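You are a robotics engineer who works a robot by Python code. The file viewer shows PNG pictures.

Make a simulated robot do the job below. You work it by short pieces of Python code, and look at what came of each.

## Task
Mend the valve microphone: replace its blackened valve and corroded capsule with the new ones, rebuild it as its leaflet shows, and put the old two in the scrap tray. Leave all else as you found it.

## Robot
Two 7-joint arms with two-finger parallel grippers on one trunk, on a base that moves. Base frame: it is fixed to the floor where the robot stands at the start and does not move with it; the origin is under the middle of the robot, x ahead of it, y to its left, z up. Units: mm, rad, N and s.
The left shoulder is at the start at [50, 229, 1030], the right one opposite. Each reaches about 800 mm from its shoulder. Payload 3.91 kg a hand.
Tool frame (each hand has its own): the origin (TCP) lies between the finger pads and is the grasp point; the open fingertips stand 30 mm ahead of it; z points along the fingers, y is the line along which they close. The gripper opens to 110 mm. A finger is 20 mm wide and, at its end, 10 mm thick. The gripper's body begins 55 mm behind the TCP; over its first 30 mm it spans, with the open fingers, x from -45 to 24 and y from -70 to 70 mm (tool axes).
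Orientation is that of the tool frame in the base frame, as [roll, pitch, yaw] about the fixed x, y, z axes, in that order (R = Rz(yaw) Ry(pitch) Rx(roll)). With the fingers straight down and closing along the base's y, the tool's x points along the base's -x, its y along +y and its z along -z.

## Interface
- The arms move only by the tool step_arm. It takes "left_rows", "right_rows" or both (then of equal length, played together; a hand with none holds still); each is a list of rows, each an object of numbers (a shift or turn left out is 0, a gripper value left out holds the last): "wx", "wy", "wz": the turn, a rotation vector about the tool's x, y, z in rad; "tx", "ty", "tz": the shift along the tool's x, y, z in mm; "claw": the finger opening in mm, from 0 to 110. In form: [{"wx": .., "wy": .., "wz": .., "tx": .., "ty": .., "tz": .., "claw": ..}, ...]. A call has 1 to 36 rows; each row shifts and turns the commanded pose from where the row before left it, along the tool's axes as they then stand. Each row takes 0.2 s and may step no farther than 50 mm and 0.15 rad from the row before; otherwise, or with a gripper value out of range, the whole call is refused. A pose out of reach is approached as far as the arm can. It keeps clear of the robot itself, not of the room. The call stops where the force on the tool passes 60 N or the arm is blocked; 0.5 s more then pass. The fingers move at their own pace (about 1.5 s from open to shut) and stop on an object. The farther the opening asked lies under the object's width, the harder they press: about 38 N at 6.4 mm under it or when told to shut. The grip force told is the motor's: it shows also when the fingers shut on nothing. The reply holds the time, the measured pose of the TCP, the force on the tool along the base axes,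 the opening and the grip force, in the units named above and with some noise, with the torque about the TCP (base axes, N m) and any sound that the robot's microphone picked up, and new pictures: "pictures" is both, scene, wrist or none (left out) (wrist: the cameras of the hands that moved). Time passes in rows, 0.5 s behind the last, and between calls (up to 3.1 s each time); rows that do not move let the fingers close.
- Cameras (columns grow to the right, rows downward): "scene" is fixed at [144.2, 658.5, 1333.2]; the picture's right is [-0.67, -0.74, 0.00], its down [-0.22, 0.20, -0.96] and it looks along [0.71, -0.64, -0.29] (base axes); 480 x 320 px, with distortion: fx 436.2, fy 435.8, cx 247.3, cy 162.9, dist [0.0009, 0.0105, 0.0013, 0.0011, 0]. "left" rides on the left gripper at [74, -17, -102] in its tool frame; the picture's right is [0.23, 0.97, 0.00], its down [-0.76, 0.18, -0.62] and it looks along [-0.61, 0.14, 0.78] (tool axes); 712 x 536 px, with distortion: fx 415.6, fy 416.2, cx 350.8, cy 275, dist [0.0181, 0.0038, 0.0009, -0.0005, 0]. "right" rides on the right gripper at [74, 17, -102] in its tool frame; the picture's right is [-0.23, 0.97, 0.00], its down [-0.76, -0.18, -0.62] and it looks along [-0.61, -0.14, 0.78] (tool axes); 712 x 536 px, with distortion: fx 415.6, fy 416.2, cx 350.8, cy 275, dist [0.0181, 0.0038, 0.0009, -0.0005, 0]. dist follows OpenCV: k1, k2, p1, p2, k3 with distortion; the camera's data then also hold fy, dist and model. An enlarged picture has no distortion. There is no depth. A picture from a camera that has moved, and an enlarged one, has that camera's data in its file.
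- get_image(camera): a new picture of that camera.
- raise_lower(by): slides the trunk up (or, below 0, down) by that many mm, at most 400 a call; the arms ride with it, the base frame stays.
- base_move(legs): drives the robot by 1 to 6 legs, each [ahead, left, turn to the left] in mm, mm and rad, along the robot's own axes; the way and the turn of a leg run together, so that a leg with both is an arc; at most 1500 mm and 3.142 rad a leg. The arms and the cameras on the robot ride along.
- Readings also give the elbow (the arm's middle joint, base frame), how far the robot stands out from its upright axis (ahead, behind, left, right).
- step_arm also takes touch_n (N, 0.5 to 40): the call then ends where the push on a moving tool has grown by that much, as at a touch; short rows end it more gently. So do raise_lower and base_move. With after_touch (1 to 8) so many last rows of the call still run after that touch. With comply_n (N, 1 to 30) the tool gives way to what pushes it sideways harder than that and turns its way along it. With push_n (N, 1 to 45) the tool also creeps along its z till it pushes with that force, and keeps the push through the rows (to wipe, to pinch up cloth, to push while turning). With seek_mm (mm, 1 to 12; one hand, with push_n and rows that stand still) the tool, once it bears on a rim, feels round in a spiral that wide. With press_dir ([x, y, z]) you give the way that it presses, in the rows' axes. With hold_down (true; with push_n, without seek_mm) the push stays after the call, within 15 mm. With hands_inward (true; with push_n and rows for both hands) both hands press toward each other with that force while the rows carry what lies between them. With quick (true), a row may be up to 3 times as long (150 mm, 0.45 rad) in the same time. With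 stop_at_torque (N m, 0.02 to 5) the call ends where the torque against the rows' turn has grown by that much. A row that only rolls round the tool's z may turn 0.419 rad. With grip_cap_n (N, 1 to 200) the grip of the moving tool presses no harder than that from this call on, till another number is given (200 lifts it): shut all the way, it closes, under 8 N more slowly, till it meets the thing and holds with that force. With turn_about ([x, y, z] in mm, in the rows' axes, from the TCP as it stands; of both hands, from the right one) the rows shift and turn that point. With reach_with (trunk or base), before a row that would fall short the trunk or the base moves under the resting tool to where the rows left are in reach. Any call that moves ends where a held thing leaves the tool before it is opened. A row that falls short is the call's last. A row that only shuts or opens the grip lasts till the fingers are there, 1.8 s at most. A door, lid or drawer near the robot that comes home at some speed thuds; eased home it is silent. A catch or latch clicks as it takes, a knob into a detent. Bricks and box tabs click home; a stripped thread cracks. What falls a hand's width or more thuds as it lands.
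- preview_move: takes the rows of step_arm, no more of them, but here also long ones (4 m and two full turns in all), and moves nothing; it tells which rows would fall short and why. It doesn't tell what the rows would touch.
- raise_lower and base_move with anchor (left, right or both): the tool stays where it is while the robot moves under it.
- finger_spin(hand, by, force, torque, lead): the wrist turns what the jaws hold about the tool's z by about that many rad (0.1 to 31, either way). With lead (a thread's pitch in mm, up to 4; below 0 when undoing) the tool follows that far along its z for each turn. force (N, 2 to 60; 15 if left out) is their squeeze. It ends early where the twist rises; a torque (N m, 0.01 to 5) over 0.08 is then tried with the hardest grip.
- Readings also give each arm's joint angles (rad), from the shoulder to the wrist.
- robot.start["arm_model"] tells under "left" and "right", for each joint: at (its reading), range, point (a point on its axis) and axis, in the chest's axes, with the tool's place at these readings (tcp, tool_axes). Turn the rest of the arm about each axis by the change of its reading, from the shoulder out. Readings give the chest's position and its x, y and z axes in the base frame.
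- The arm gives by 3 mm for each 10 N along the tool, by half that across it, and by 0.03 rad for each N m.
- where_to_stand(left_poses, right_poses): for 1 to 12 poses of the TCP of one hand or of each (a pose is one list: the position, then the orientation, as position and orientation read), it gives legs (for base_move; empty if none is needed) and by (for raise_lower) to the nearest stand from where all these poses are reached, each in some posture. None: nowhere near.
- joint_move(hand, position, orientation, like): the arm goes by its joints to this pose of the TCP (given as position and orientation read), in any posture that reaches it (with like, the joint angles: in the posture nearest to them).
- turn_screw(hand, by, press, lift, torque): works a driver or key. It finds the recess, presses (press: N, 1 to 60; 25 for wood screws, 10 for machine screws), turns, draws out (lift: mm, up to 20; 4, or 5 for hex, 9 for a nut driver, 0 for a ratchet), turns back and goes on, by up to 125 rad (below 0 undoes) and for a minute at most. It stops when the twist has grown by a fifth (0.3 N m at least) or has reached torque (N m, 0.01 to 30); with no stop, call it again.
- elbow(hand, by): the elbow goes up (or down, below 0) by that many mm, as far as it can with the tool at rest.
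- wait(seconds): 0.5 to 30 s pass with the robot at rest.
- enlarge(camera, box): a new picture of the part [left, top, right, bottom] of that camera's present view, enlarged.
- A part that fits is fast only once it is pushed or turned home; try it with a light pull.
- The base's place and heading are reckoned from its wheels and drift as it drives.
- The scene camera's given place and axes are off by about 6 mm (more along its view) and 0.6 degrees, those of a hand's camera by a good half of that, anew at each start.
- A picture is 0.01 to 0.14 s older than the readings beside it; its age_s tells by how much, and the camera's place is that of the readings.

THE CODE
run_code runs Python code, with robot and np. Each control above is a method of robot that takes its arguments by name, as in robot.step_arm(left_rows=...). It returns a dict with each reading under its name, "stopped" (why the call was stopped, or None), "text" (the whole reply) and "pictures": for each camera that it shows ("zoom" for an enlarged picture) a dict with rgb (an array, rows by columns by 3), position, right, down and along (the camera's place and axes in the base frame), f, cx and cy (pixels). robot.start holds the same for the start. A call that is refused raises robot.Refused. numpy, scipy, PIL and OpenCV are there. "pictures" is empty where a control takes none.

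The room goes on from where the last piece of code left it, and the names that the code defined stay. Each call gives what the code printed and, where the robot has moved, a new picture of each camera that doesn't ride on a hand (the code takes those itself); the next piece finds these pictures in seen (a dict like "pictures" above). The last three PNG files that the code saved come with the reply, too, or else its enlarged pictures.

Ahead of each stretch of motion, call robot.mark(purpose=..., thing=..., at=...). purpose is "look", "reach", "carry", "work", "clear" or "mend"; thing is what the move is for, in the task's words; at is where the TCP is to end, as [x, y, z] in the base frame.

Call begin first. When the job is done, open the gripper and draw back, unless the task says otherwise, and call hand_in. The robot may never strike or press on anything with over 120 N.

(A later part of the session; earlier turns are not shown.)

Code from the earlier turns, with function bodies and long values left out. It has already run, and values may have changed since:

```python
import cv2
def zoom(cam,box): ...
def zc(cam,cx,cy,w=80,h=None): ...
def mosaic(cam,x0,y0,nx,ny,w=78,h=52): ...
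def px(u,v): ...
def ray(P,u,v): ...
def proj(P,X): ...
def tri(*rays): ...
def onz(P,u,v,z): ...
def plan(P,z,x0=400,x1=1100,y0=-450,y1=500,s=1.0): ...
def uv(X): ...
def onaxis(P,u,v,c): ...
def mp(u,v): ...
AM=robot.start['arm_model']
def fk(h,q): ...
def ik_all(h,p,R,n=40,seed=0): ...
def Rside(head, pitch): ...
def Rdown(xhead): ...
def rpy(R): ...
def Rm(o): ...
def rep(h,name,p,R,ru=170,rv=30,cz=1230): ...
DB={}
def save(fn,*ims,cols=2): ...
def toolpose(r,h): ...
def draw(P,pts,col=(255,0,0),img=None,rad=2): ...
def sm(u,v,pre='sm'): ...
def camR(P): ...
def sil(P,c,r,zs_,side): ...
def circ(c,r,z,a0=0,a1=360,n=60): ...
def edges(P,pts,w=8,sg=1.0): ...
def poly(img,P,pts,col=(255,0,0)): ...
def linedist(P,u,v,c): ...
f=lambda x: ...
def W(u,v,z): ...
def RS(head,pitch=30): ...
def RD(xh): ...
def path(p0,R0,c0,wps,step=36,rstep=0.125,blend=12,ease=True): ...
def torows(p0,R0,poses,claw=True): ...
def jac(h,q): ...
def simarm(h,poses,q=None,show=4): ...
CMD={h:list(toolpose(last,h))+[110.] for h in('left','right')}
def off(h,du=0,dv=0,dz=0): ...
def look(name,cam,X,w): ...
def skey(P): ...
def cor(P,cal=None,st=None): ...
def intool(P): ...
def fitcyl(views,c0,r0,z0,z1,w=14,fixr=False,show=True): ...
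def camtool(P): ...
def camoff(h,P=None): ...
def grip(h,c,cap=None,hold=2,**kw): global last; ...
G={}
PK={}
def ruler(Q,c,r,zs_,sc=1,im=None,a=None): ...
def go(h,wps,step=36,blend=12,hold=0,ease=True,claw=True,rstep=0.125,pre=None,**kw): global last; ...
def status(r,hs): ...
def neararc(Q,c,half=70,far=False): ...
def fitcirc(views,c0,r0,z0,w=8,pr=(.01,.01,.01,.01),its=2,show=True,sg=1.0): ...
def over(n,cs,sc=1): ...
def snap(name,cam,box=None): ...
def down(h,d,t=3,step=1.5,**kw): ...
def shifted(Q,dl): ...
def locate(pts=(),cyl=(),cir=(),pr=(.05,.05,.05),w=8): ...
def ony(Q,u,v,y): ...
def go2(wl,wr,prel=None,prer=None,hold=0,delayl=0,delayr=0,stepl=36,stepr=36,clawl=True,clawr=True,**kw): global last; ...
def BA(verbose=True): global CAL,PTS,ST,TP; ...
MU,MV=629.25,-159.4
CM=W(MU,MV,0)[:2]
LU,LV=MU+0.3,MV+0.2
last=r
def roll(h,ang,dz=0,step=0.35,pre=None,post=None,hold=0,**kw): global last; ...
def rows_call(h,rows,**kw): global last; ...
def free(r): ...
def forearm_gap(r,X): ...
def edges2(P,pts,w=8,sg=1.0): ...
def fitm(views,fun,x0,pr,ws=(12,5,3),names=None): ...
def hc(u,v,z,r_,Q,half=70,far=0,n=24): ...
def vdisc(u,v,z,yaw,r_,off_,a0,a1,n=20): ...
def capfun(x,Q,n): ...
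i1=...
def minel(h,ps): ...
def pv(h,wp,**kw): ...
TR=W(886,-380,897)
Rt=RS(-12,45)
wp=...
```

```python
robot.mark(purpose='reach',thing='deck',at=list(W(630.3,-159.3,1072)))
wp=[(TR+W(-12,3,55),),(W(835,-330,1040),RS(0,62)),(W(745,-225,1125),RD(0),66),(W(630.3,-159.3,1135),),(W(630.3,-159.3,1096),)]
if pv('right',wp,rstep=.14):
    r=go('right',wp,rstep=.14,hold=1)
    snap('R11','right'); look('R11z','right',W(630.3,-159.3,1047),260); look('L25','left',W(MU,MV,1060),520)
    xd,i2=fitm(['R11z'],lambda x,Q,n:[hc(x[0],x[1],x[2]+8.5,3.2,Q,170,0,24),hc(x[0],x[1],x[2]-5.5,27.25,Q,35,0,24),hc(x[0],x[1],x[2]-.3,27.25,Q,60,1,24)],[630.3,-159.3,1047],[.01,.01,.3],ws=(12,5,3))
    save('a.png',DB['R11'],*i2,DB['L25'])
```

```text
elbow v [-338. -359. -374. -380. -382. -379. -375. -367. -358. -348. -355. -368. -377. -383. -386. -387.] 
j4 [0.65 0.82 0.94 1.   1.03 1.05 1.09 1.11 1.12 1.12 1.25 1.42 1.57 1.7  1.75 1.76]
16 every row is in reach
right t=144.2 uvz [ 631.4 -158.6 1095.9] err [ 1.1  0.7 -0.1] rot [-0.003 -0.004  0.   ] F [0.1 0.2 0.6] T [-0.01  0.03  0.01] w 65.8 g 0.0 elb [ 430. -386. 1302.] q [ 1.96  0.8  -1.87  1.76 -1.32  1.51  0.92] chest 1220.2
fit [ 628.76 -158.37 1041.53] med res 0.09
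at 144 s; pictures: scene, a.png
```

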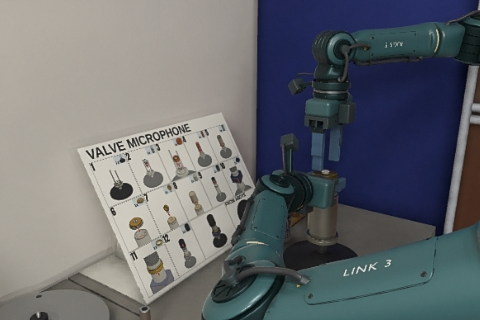

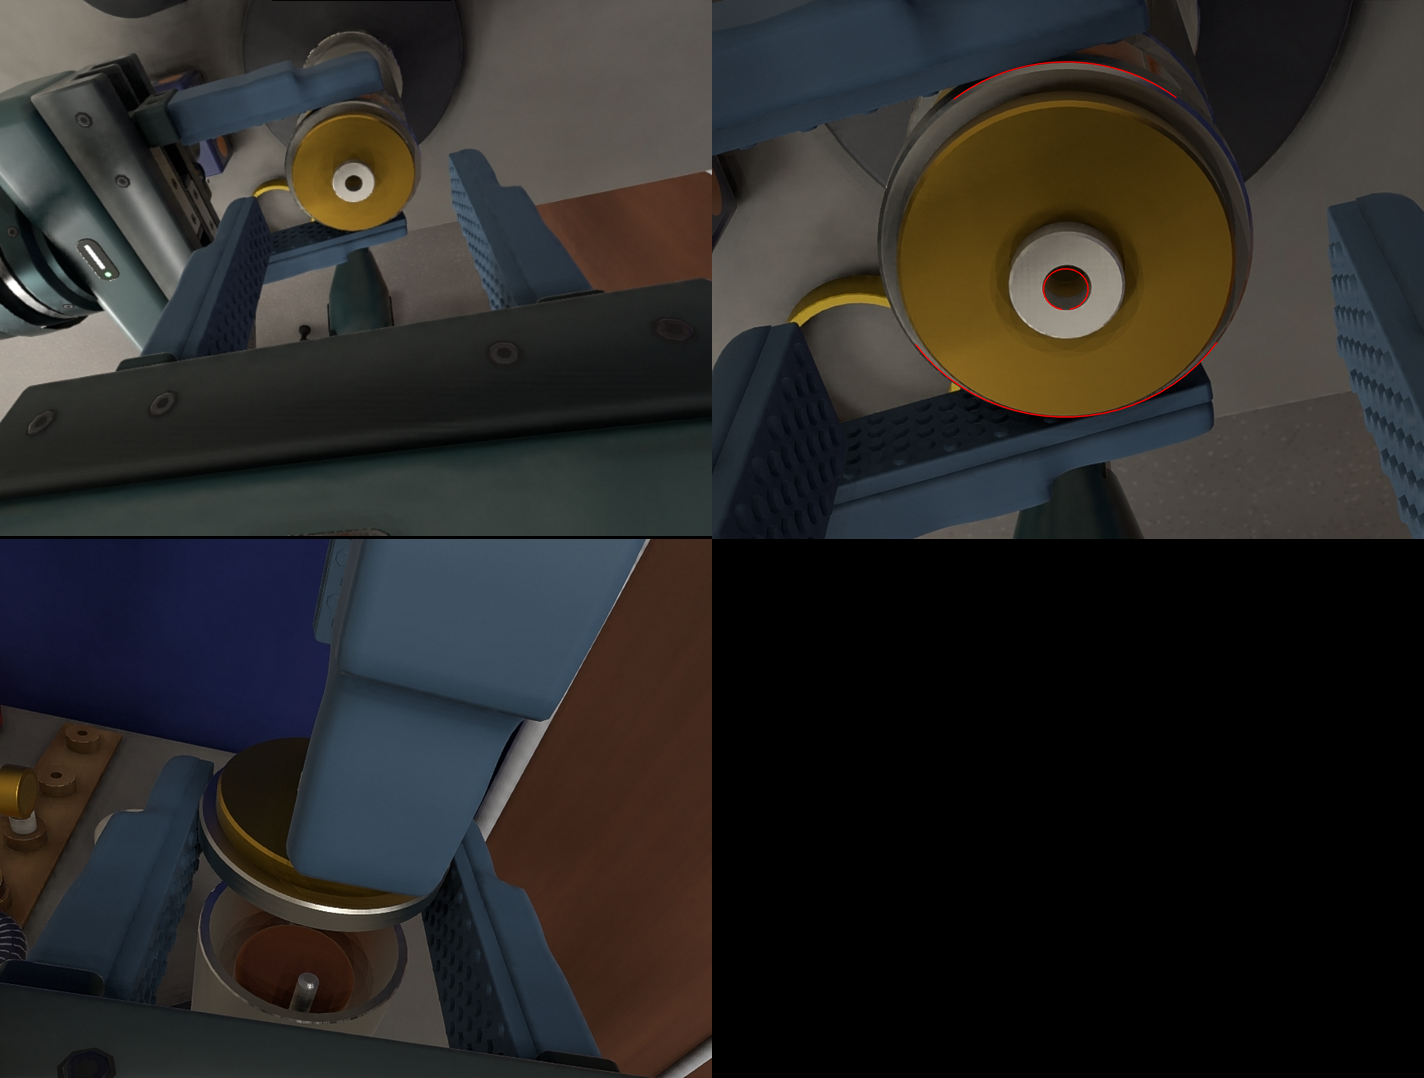

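```python
def deckL(x,Q,n):
    u,v,z,rc,hc_,rh,rb,hb=x
    return [hc(u,v,z,27.25,Q,55),hc(u,v,z+hc_,rc,Q,80,1),hc(u,v,z+hc_,rh,Q,170),hc(u,v,z+hb,rb,Q,75,1),hc(u,v,z+hb-.3,rb+.3,Q,10,0,4)][:4]
xl,i1=fitm(['L24'],deckL,[631.5,-159,1041.6,8.3,14.5,3.3,24.2,10.3],[.01,.01,.5,.01,.01,.01,.01,.3],ws=(12,5,3))
def deckR(x,Q,n):
    u,v,z=x; _,_,_,rc,hc_,rh,rb,hb=xl
    return [hc(u,v,z,27.25,Q,35),hc(u,v,z+hc_,rc,Q,80,1),hc(u,v,z+hc_,rh,Q,170),hc(u,v,z+hb,rb,Q,80,1)]
xr,i2=fitm(['R11z'],deckR,[630.3,-158.5,1040],[.01,.01,.01],ws=(10,5,3))
save('a.png',*i1,*i2)
```

```text
fit [ 631.61 -159.04 1041.72    7.76   14.65    3.34   23.83   10.18] med res 0.03
fit [ 628.75 -158.45 1035.97] med res 0.12
at 144 s; pictures: a.png
```

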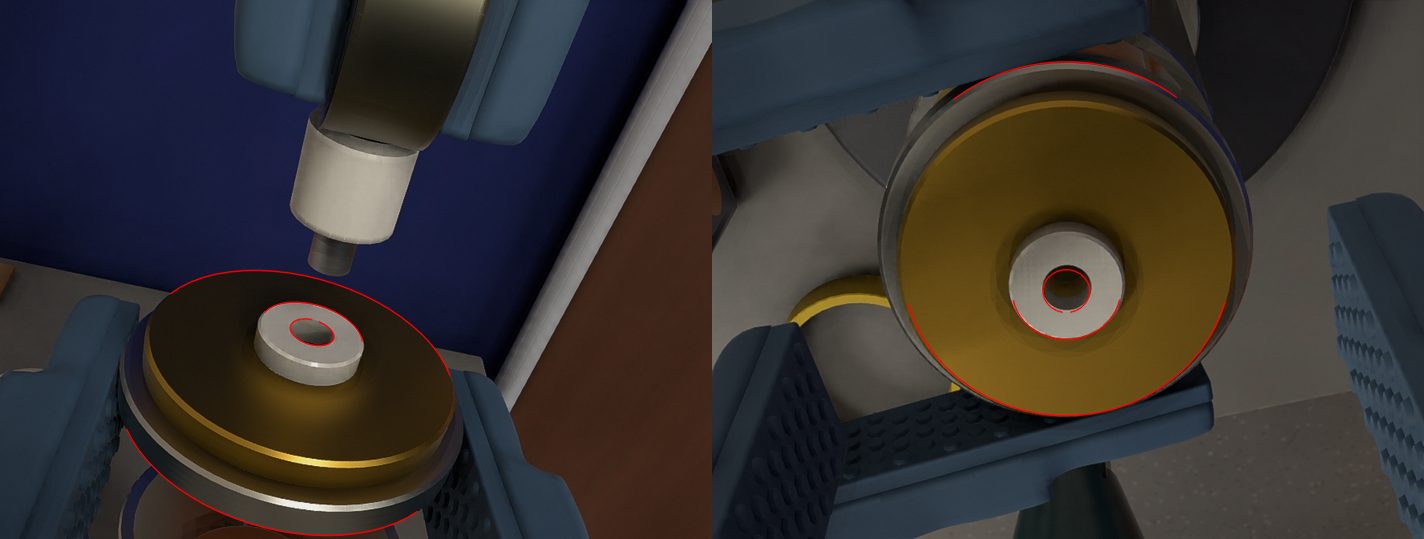

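```python
look('S9','scene',W(630,-159,1060),54)
Q=cor(DB['S9']); p,R,c=CMD['right']
tips=[p+R@[x,y,29.5] for x in(-10,10) for y in(-34.5,34.5)]
im=cv2.resize(Q['rgb'],None,fx=2.5,fy=2.5,interpolation=cv2.INTER_CUBIC); Q2=dict(Q,rgb=im,f=Q['f']*2.5,cx=(Q['cx']+.5)*2.5-.5,cy=(Q['cy']+.5)*2.5-.5)
im=draw(Q2,tips,rad=2); 
for r_,z_ in((7.76,1056.37),(23.83,1051.9)): poly(im,Q2,circ(W(631.6,-159,0),r_,z_))
save('a.png',im); print(proj(Q2,tips), Q2['f']/np.linalg.norm(p-Q['position']))
```

```text
[[537.1594 448.2759]
 [864.3921 249.7129]
 [323.3267 405.4515]
 [659.7083 211.9318]] 11.27486268822896
at 144 s; pictures: a.png
```

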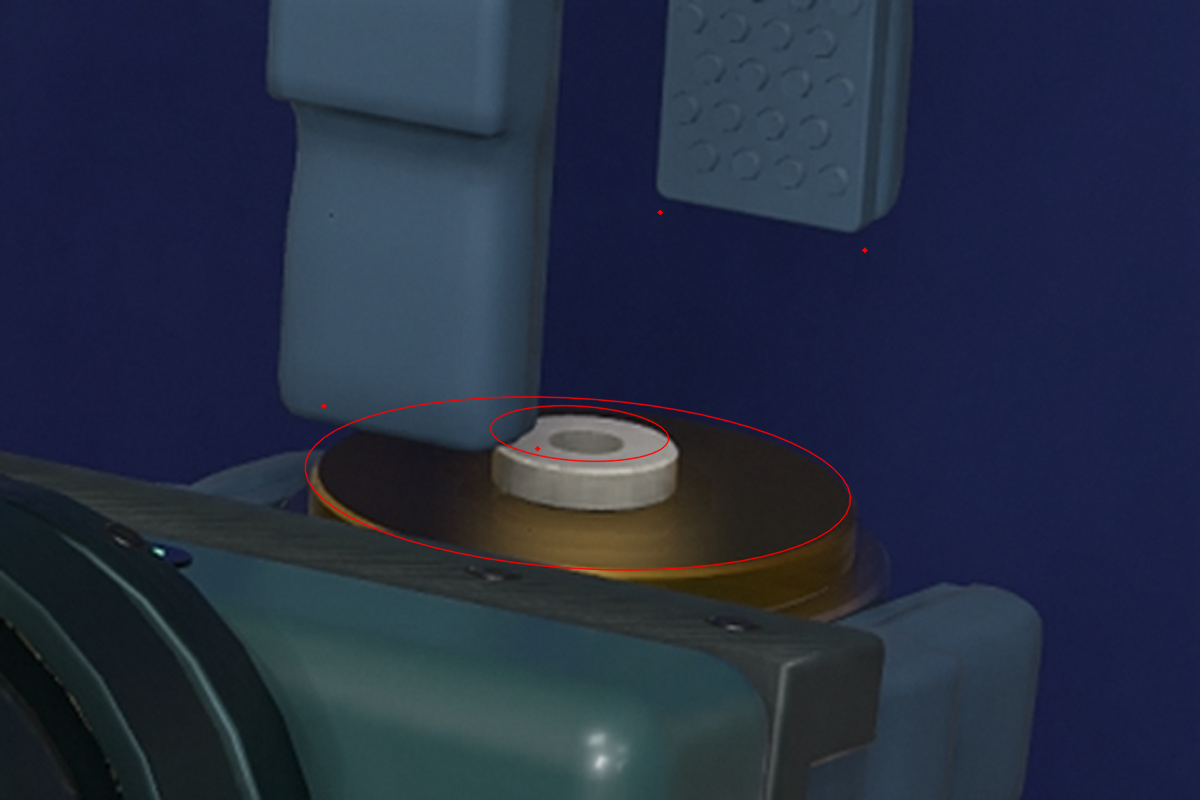

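```python
G['deckR']=W(630.5,-158.5,1070.4)
r=go('right',[(G['deckR'],None,62)],step=10,hold=1)
r=grip('right',38,cap=200); status(r,['left'])
snap('hold_deck0','right'); look('L26','left',W(MU,MV,1045),400)
save('a.png',DB['hold_deck0'],DB['L26'],cv2.resize(look('S9','scene',W(630,-159,1050),54)['rgb'],None,fx=1.48,fy=1.48))
```

```text
right t=145.8 uvz [ 631.1 -158.8 1070.8] err [ 0.6 -0.3  0.4] rot [-0.001 -0.     0.   ] F [0.5 0.6 0.5] T [ 0.02  0.05 -0.04] w 62.7 g 0.1 elb [ 437. -384. 1289.] q [ 1.91  0.8  -1.88  1.77 -1.36  1.46  0.92] chest 1220.2
right t=146.8 uvz [ 632.5 -159.  1070.6] err [ 2.  -0.5  0.2] rot [-0.003  0.002  0.   ] F [-0.2  0.8  0. ] T [-0.05 -0.02 -0.01] w 52.7 g 38.2 elb [ 437. -384. 1289.] q [ 1.91  0.8  -1.89  1.77 -1.36  1.46  0.92] chest 1220.2
left t=146.8 uvz [ 631.1 -145.9 1036.7] err [-0.2 -0.1 -1.3] rot [0.002 0.    0.   ] F [ 0.2  0.5 -0.3] T [0.   0.04 0.02] w 52.8 g 38.1 elb [ 486.  307. 1065.] q [ 1.03  0.13 -1.32  1.33  2.22 -0.48  1.91] chest 1220.2
at 147 s; pictures: scene, a.png
```

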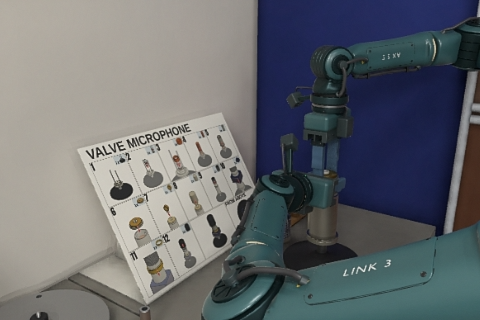

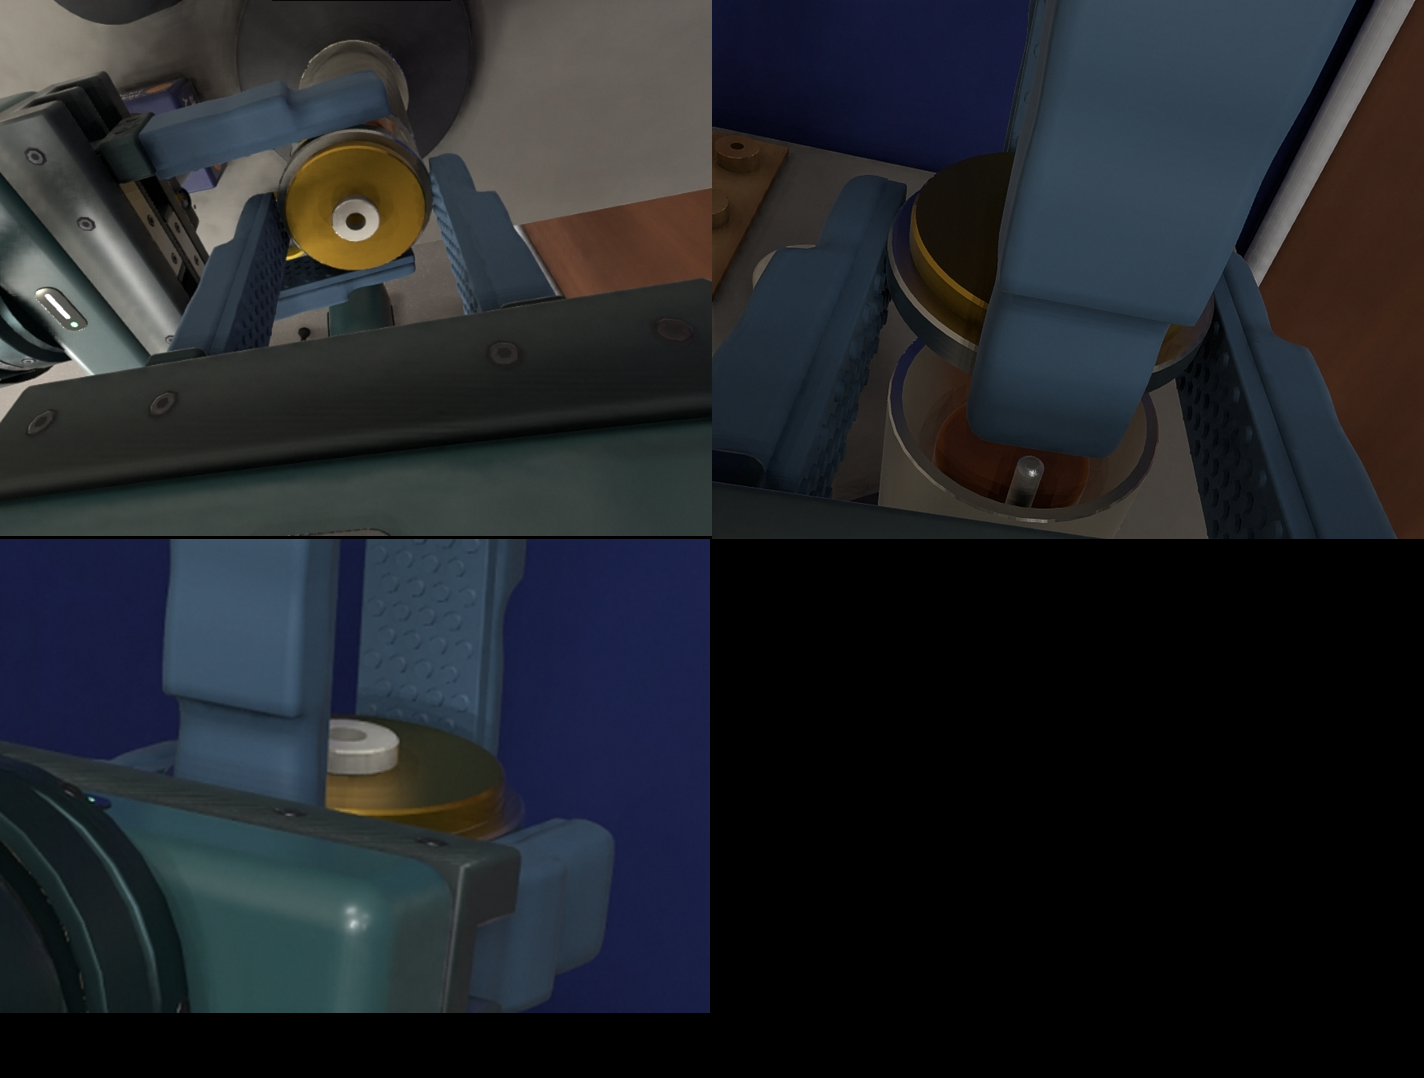

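```python
DK=W(712,-394,888)
robot.mark(purpose='carry',thing='deck',at=list(DK-[0,0,8]))
r=grip('left',70,hold=0)
snap('hold_deck','right')
wr=[(off('right',dz=14,dv=-10),None,None,14),(W(690,-270,1085),),(W(712,-394,1000),),(DK,)]
G['tube']=W(LU,LV+12,992)
if pv('right',wr):
    r=go2([(G['tube'],RS(-90,25),66,12)],wr,delayl=5,clawr=False,hold=1)
    snap('L27','left'); look('L27z','left',W(MU,MV,1005),260); snap('R12','right')
    save('a.png',DB['L27'],DB['L27z'],DB['R12'],DB['hold_deck'])
```

```text
left t=147.4 uvz [ 631.1 -146.1 1036.8] err [-0.3 -0.3 -1.2] rot [ 0.002  0.    -0.001] F [-0.1  0.1 -0.5] T [ 0.01  0.02 -0.03] w 69.1 g 0.1 elb [ 486.  307. 1065.] q [ 1.03  0.13 -1.32  1.33  2.22 -0.48  1.91] chest 1220.2
elbow v [-387. -392. -398. -402. -404. -407. -412. -415. -416. -415. -412. -408. -401. -399.] 
j4 [1.78 1.77 1.7  1.61 1.5  1.42 1.36 1.29 1.2  1.11 1.08 1.04 0.99 0.97]
14 every row is in reach
left t=150.9 uvz [ 630.1 -147.8  991.1] err [ 0.6 -0.6 -0.9] rot [ 0.003  0.002 -0.003] F [-0.2 -0.6  0.8] T [0.   0.   0.03] w 66.8 g 0.1 elb [ 508.  297. 1121.] q [ 1.25  0.11 -1.61  1.31  2.09 -0.44  2.23] chest 1220.1
right t=150.9 uvz [ 713.2 -395.3  888.8] err [ 1.2 -1.3  0.8] rot [-0.001 -0.     0.   ] F [ 0.3 -0.4 -1.2] T [ 0.    0.   -0.01] w 52.7 g 38.3 elb [ 436. -396. 1192.] q [ 1.48  0.85 -1.95  0.95 -1.35  1.17  0.07] chest 1220.1
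at 151 s; pictures: scene, a.png
```

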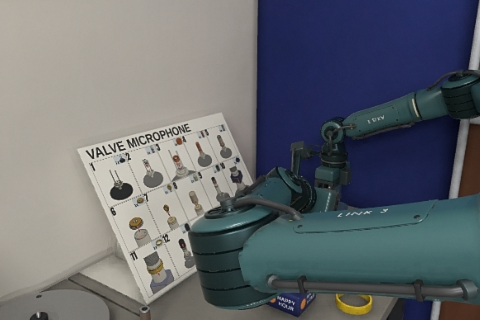

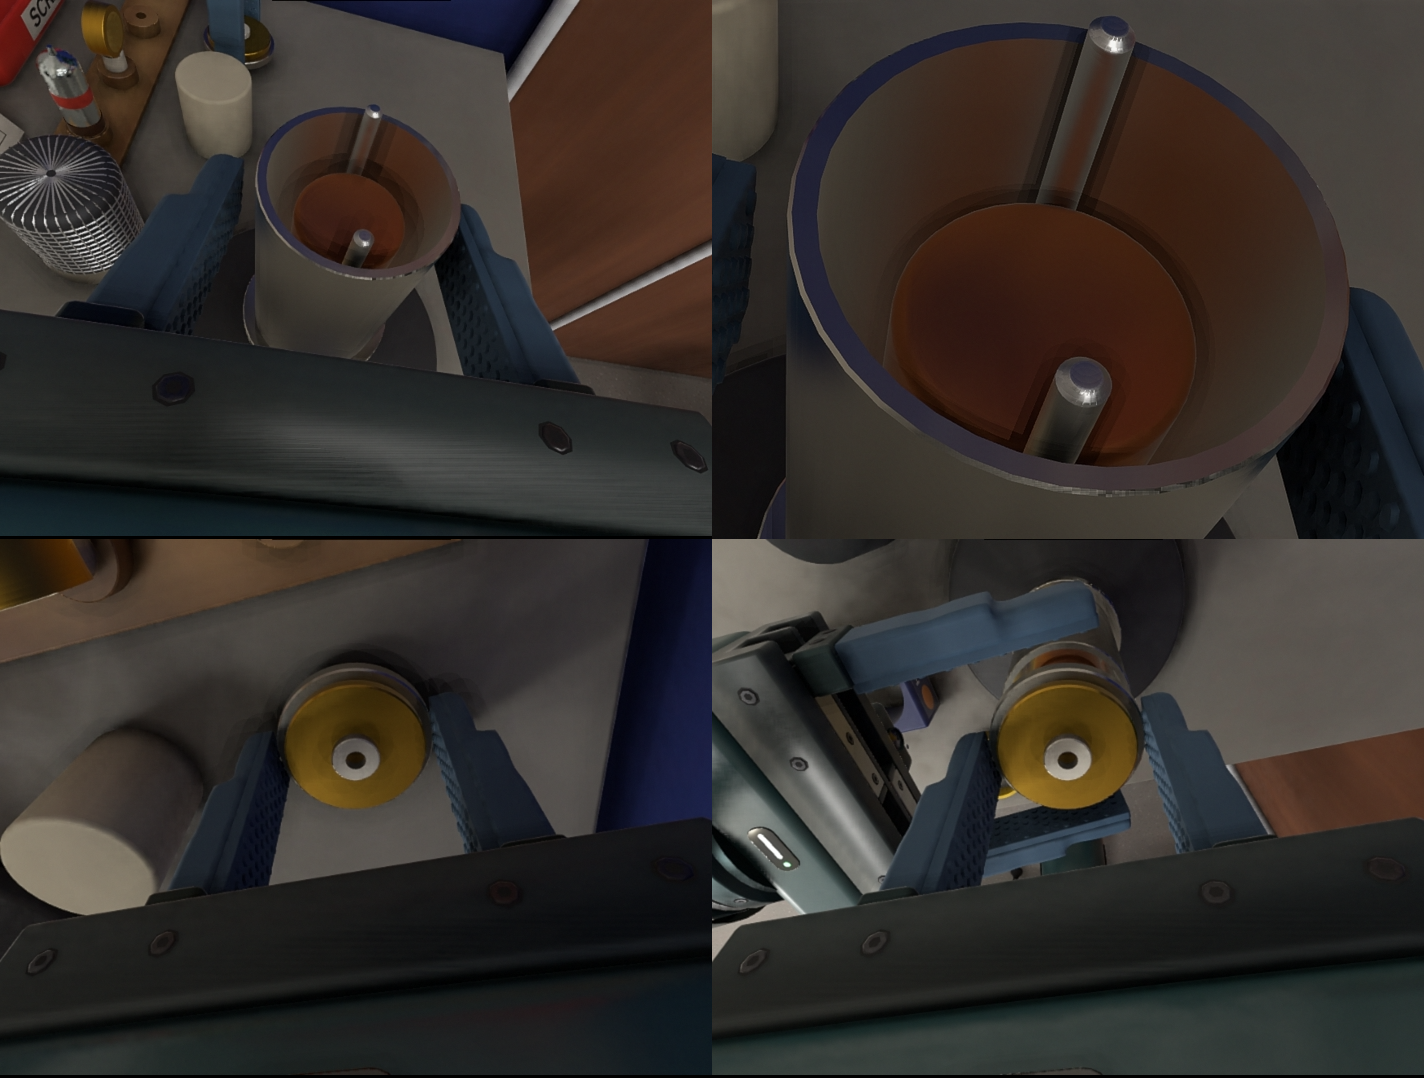

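```python
r=down('right',12,t=2.5,step=1.2)
snap('put_deck','right')
xt,i1=fitm(['L27z'],lambda x,Q,n:[hc(x[0],x[1],x[2],x[3],Q,170,0,40)],[MU,MV,1010.8,25.2],[.01,.01,1,.01],ws=(12,5,3))
fitcyl([('L27z',(1,-1))],CM,27.25,985,1005,w=8,fixr=True)
t1=tri(ray(cor(DB['L27z']),372,374),ray(cor(DB['L12z']),347,349),ray(cor(DB['L13z']),315,452)); print(uv(t1[0]),t1[1])
for z in(1013,1015,1017): print(z,uv(onz(cor(DB['L27z']),372,374,z)),uv(onz(cor(DB['L27z']),400,25,z)))
xs,i2=fitm(['L27z'],lambda x,Q,n:[hc(x[0],x[1],x[2],x[3],Q,85,1,30)],[MU,MV,990,16.5],[1,1,.01,.01],ws=(16,5,3))
save('a.png',*i1,*i2,DB['put_deck'])
```

```text
right t=153.3 uvz [ 714.2 -394.   882.3] err [ 2.2 -0.   0. ] rot [-0.003 -0.     0.   ] F [-0.3  0.2 -0.2] T [-0.03  0.04 -0.03] w 52.7 g 37.9 elb [ 440. -395. 1188.] q [ 1.46  0.83 -1.95  0.93 -1.35  1.16  0.06] chest 1220.0
  >> ["stopped in row 10 (right hand): the force on the tool changed by as much as was asked; the commanded pose now lies on the row's line, as far along as the tool got"]
fit [ 629.24 -159.5  1010.8    24.9 ] med res 0.03
cyl uv [ 629.19 -159.11] r 27.25
   L27z 1 [ 0.3  0.3  0.3 -0.1 -0.1  0.3 -0.1 -0.7 -0.4 -0. ]
   L27z -1 [-0.  -0.  -0.  -0.   0.3  0.1  0.  -0.  -0.2 -0.1]
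[ 629.0171 -140.1815 1015.7065] [0.4, 0.2, 0.5]
1013 [ 628.2248 -142.3519 1013.    ] [ 628.4956 -185.5277 1013.    ]
1015 [ 628.6057 -141.0546 1015.    ] [ 628.8699 -183.1903 1015.    ]
1017 [ 628.9866 -139.7574 1017.    ] [ 629.2443 -180.853  1017.    ]
fit [ 629.29 -159.4   985.64   18.86] med res 0.12
at 153 s; pictures: scene, a.png
```

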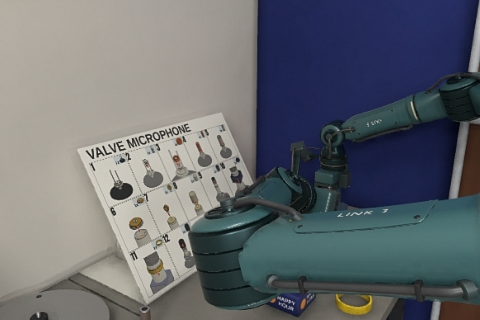

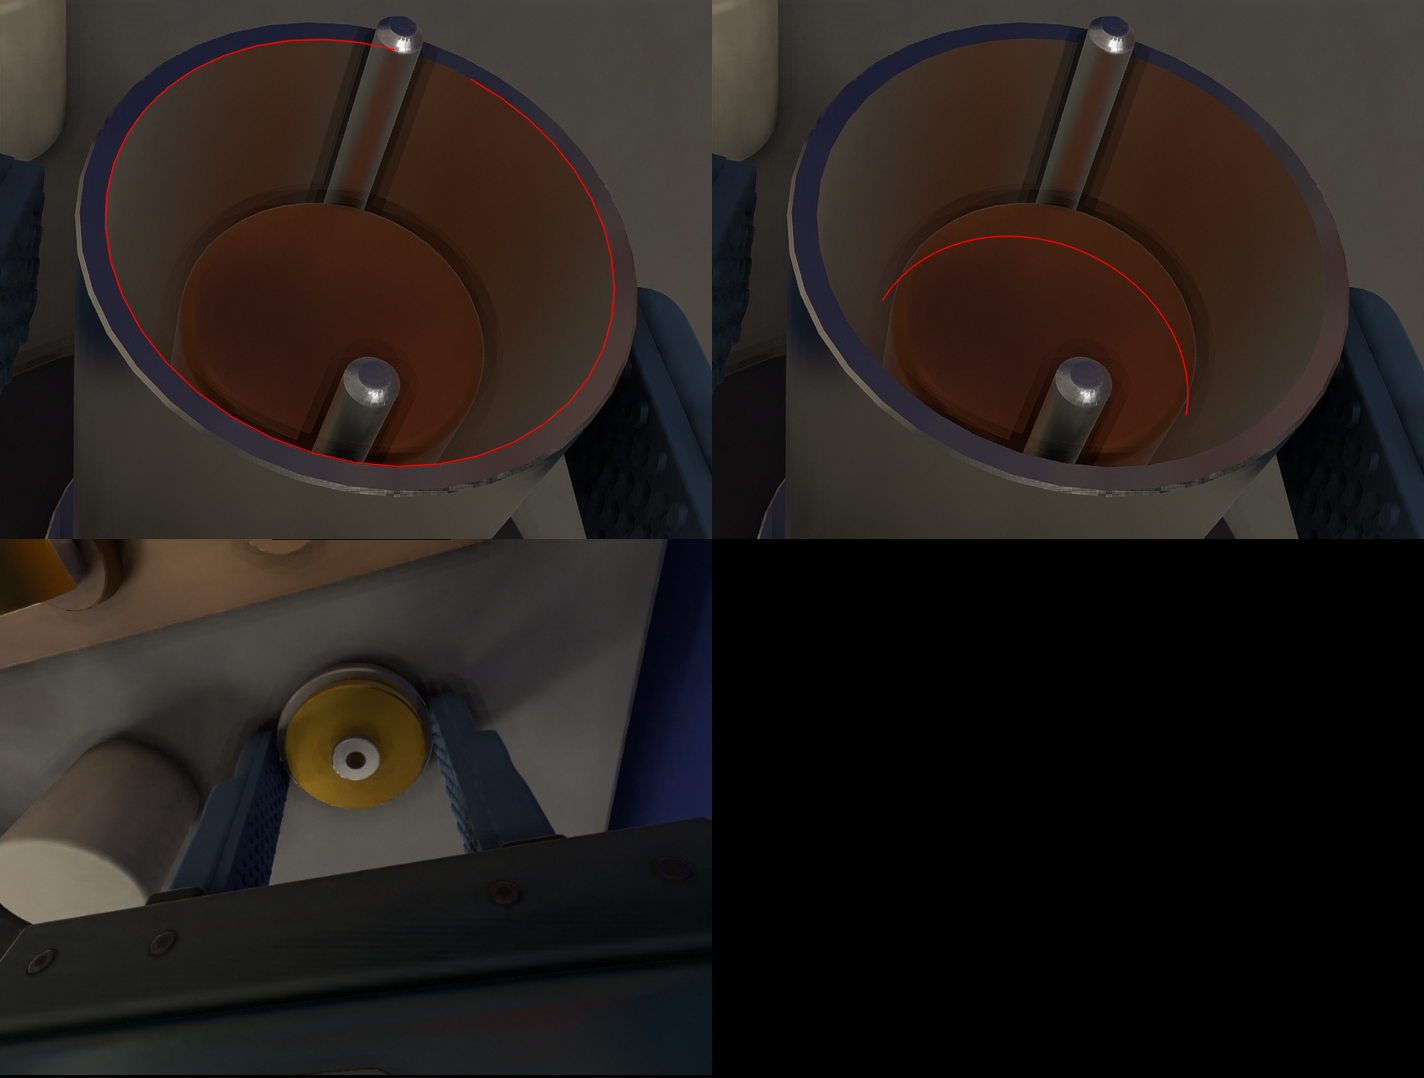

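```python
CMD['right'][0][2]=880.7
PK['deck']=(CMD['right'][0].copy(),CMD['right'][1].copy())
robot.mark(purpose='reach',thing='body tube',at=list(G['tube']))
r=grip('left',42,cap=25)
snap('hold_tube0','left')
robot.mark(purpose='work',thing='body tube',at=list(off('left',dz=114)))
r=go2([(off('left',dz=9),None,None,4),(off('left',dz=114),None,None,14)],[(off('right',dz=50),),(W(715,-330,1060),RD(80),54)],prer=66,clawl=False)
snap('hold_tube','left'); look('R13','right',W(MU,MV,990),400)
save('a.png',DB['hold_tube0'],DB['hold_tube'],snap('tmp','right'),look('S10','scene',W(MU,MV,940),100))
```

```text
left t=154.7 uvz [ 629.6 -147.8  991.2] err [ 0.  -0.6 -0.8] rot [-0.001 -0.    -0.002] F [0.4 0.4 0.5] T [-0.01 -0.04  0.  ] w 53.6 g 22.8 elb [ 514.  299. 1122.] q [ 1.25  0.11 -1.61  1.31  2.09 -0.44  2.23] chest 1220.1
left t=158.7 uvz [ 630.2 -147.  1104.7] err [ 0.6  0.2 -1.3] rot [ 0.003  0.001 -0.   ] F [ 0.1  0.1 -1.8] T [ 0.03  0.01 -0.02] w 53.6 g 22.4 elb [ 528.  306. 1200.] q [ 1.52  0.14 -1.61  1.42  2.12 -0.48  2.48] chest 1217.1
right t=158.7 uvz [ 717.4 -330.9 1059.7] err [ 2.4 -0.9 -0.3] rot [-0.001  0.003  0.007] F [ 0.6 -0.5  0.4] T [ 0.01 -0.01 -0.03] w 54.3 g 0.0 elb [ 424. -402. 1262.] q [ 1.8   0.88 -1.86  1.21 -1.4   1.53 -1.1 ] chest 1217.1
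at 159 s; pictures: scene, a.png
```

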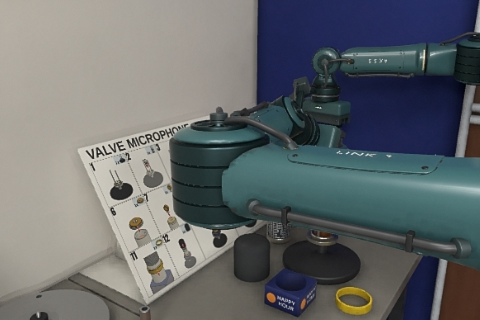

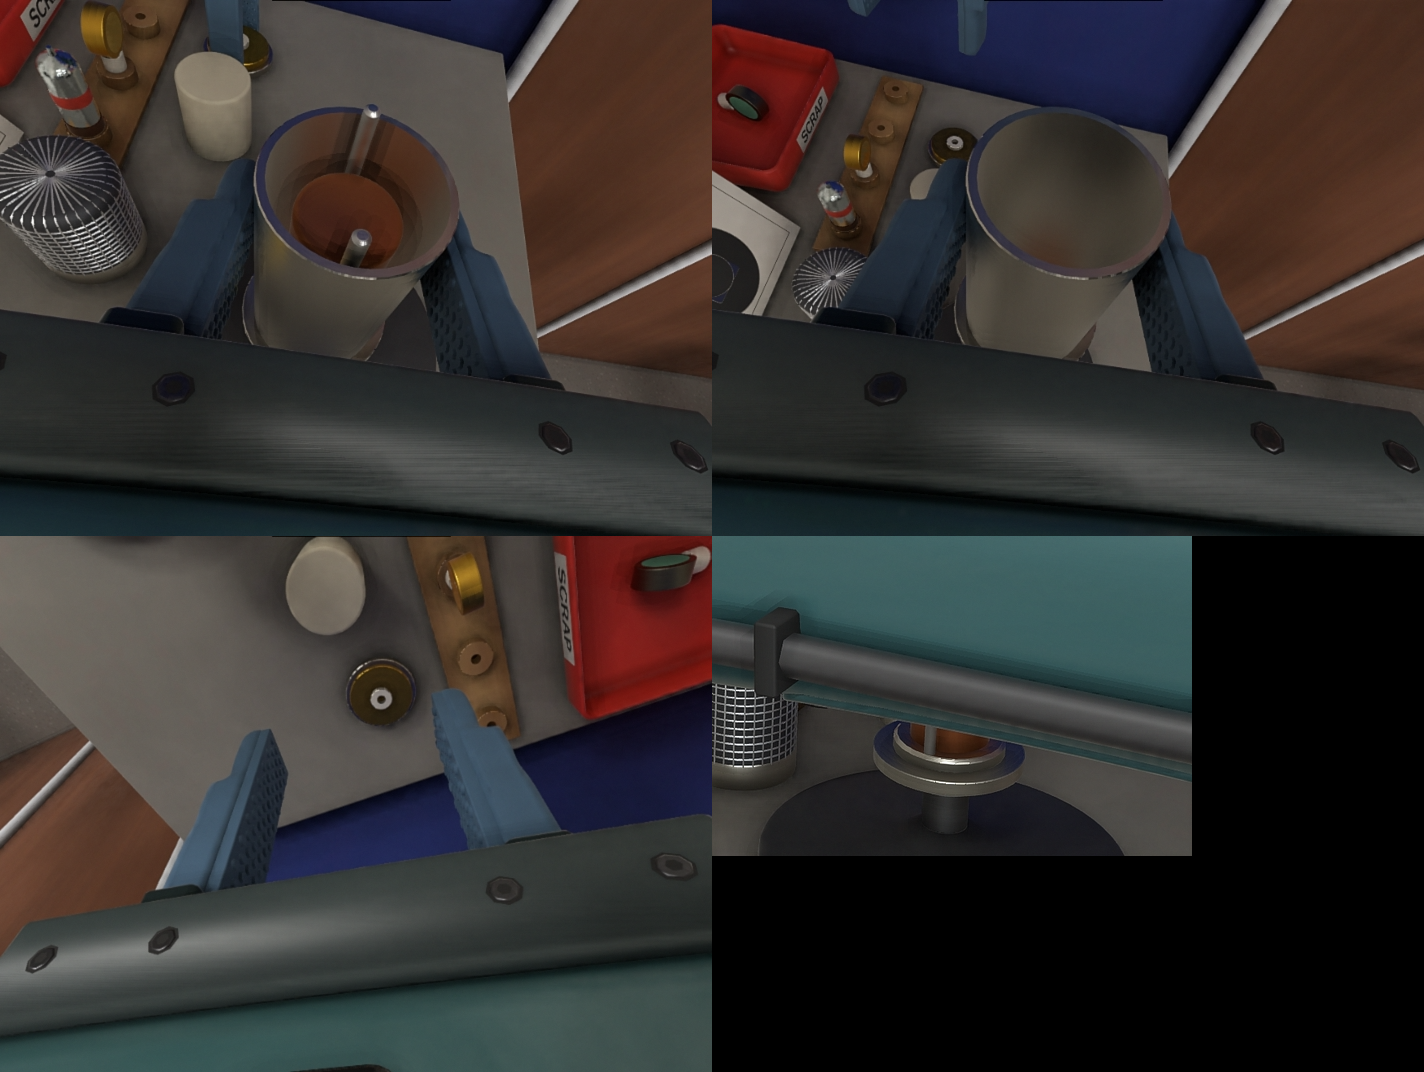

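```python
robot.mark(purpose='reach',thing='copper shield',at=list(W(628.2,-159,1000)))
LA=W(724,56,942)
r=go2([(W(670,-20,1100),),(W(724,56,1040),),(LA,)],[(W(660,-215,1075),RD(90)),(W(628.2,-159,1070),),(W(628.2,-159,1052),None,50)],clawl=False,delayr=4,hold=1)
snap('R14','right'); look('R14z','right',W(MU,MV,975),260); look('S11','scene',W(MU,MV,965),120)
save('a.png',DB['R14'],DB['R14z'],ruler(cor(DB['S11']),CM,17.3,range(900,1030,10),1.48))
```

```text
left t=161.6 uvz [724.6  57.4 940.6] err [ 0.6  1.4 -1.4] rot [ 0.003 -0.     0.001] F [-0.  -0.2 -1.9] T [ 0.04 -0.02 -0.01] w 53.6 g 22.2 elb [ 475.  385. 1086.] q [ 1.08  0.4  -1.33  1.04  2.33 -0.92  1.66] chest 1222.7
right t=161.6 uvz [ 628.7 -158.4 1049.9] err [ 0.5  0.6 -2.1] rot [-0.001  0.001  0.004] F [-0.  -0.5 -0.2] T [-0.02  0.    0.  ] w 49.7 g 0.0 elb [ 442. -389. 1276.] q [ 1.81  0.82 -1.83  1.79 -1.43  1.46 -0.63] chest 1222.7
at 162 s; pictures: scene, a.png
```

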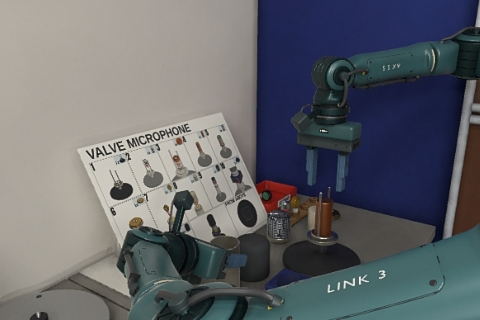

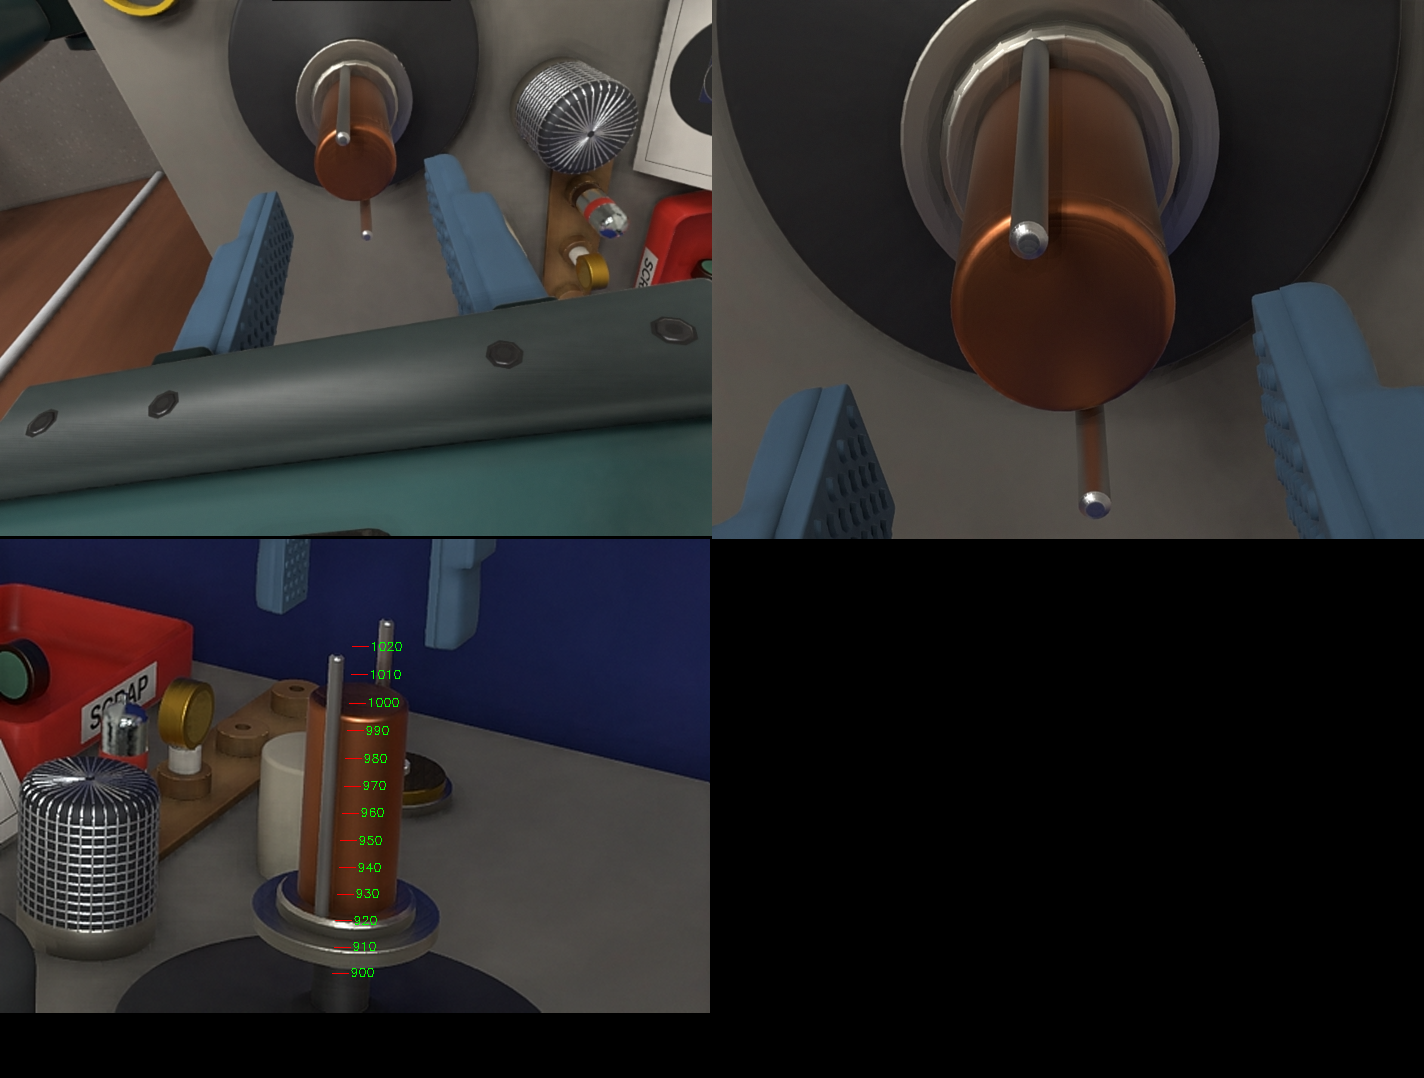

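```python
look('S12','scene',W(MU,MV,1015),45)
Q=cor(DB['S12']); print(proj(Q,[W(629.2,-139.2,1017),W(629.2,-179.8,1017)]))
RA=W(629.15,-139.3,1017.0); RB=W(629.3,-180.3,1017.0)
p,R,c=CMD['right']; tips=[p+R@[x,y,29.5] for x in(-10,10) for y in(-26.5,26.5)]
im=cv2.resize(Q['rgb'],None,fx=2,fy=2,interpolation=cv2.INTER_CUBIC); Q2=dict(Q,rgb=im,f=Q['f']*2,cx=(Q['cx']+.5)*2-.5,cy=(Q['cy']+.5)*2-.5)
print(proj(Q2,tips),proj(Q2,[RA,RB]),Q2['f']/np.linalg.norm(p-Q['position']))
im=draw(Q2,tips+[RA,RB],rad=1)
Qr=cor(DB['R14z']); print(proj(Qr,[RA,RB]))
for z in (1015,1016,1017): print(z,uv(onz(Qr,317,243,z)),uv(onz(Qr,384,509,z)))
xp,i1=fitm(['R14z'],lambda x,Q,n:[hc(x[0],x[1],x[2],x[3],Q,130,0,40)],[628.3,-159,912,32],[.01,.01,1,.01],ws=(12,5,3))
xs,i2=fitm(['R14z'],lambda x,Q,n:[hc(x[0],x[1],x[2],x[3],Q,95,1,30)],[628.3,-159,992,16.7],[.01,.01,1,.01],ws=(12,5,3))
save('a.png',im); save('b.png',*i1,*i2)
```

```text
[[199.0433 185.9201]
 [291.5575 122.1498]]
[[814.1544 282.9977]
 [292.4772 169.1427]
 [726.3733 347.1912]
 [198.1353 229.1747]] [[399.559  372.1291]
 [584.8364 243.0734]] 10.681797603620458
[[321.5092 248.4174]
 [389.1254 516.0608]]
1015 [ 628.5533 -139.2395 1015.    ] [ 628.6074 -180.2373 1015.    ]
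1016 [ 628.6611 -138.874  1016.    ] [ 628.7149 -179.5803 1016.    ]
1017 [ 628.769  -138.5085 1017.    ] [ 628.8224 -178.9232 1017.    ]
fit [ 628.25 -159.29  912.     32.85] med res 0.01
fit [ 628.53 -158.89  992.     17.08] med res 0.04
at 162 s; pictures: a.png, b.png
```

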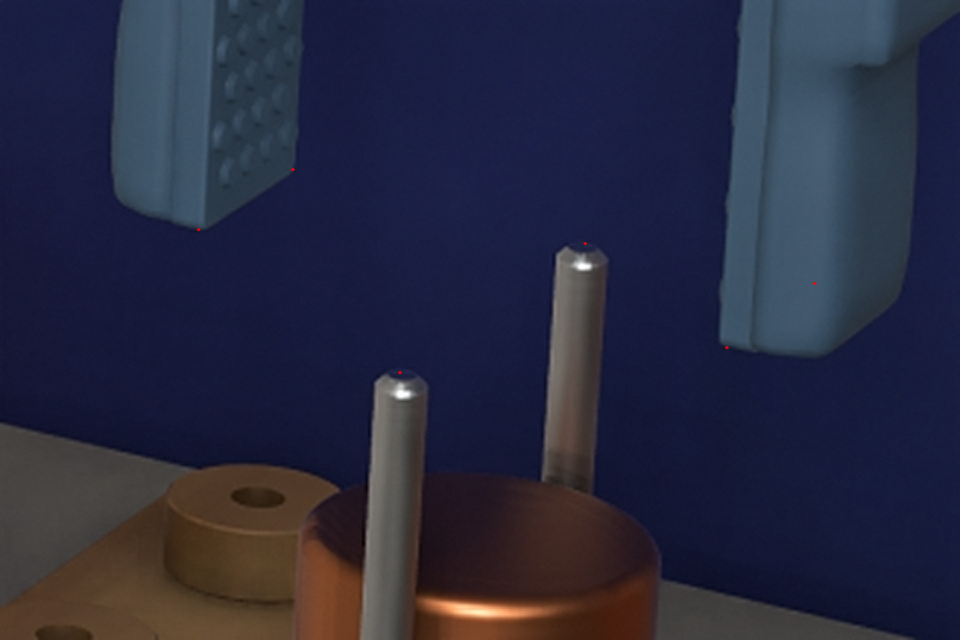

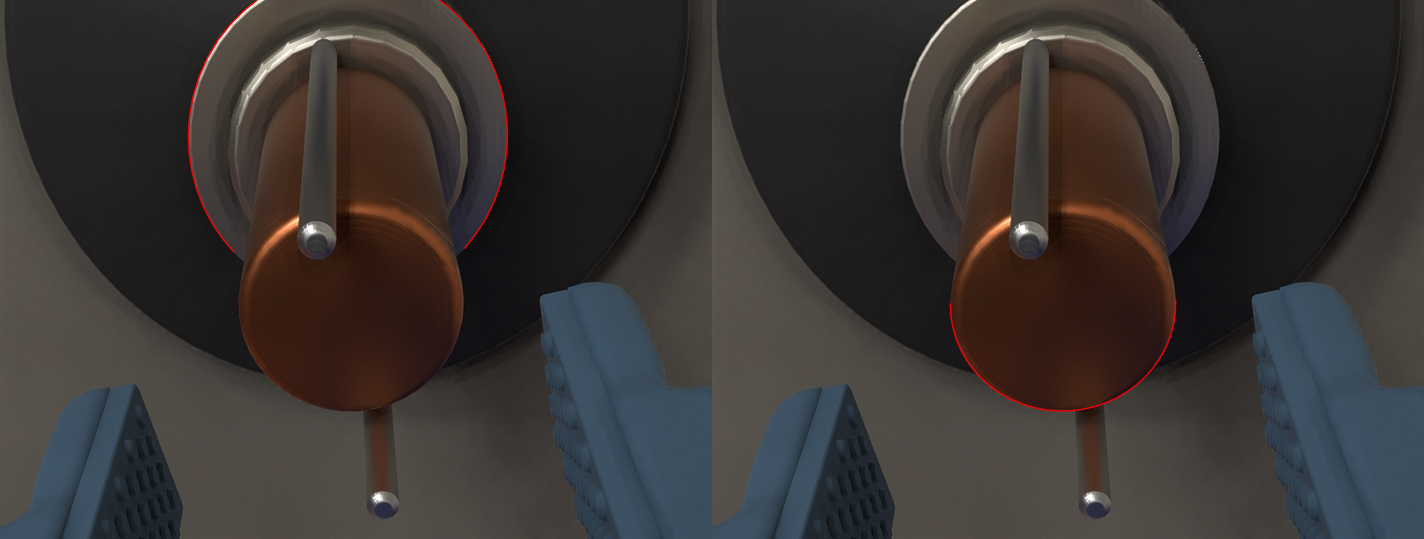

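```python
RU,RV=628.55,-159.0
G['shield']=W(RU,RV,992)
r=go('right',[(G['shield'],None,45)],step=20,hold=1)
r=grip('right',22,cap=20)
snap('hold_shield0','right'); look('hold_shield0z','right',W(MU,MV,995),260)
robot.mark(purpose='work',thing='copper shield',at=list(off('right',dz=14)))
r=go('right',[(off('right',dz=14),)],step=2.8,ease=False,touch_n=14,claw=False)
snap('hold_shield','right'); look('S13','scene',W(MU,MV,935),100)
save('a.png',DB['hold_shield0'],DB['hold_shield'],cv2.resize(DB['S13']['rgb'],None,fx=1.48,fy=1.48))
```

```text
right t=163.1 uvz [ 629.8 -160.1  991.3] err [ 1.2 -1.1 -0.7] rot [-0.001  0.003  0.004] F [ 0.2  0.1 -0.3] T [ 0.02 -0.01  0.  ] w 45.4 g 0.0 elb [ 445. -387. 1250.] q [ 1.72  0.81 -1.89  1.78 -1.52  1.34 -0.62] chest 1222.6
right t=164.5 uvz [ 630.1 -160.1  991. ] err [ 1.5 -1.1 -1. ] rot [-0.001  0.003  0.004] F [-1.6 -0.3 -0.7] T [-0.04  0.01  0.01] w 33.2 g 17.7 elb [ 444. -383. 1249.] q [ 1.71  0.81 -1.89  1.78 -1.52  1.34 -0.62] chest 1222.6
right t=165.9 uvz [ 630.6 -159.9 1005.7] err [ 2.  -0.9 -0.3] rot [-0.002  0.006  0.004] F [ 0.5  0.1 -0.5] T [-0.04 -0.03  0.  ] w 33.2 g 17.6 elb [ 441. -388. 1254.] q [ 1.74  0.81 -1.88  1.78 -1.5   1.37 -0.62] chest 1222.6
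at 166 s; pictures: scene, a.png
```

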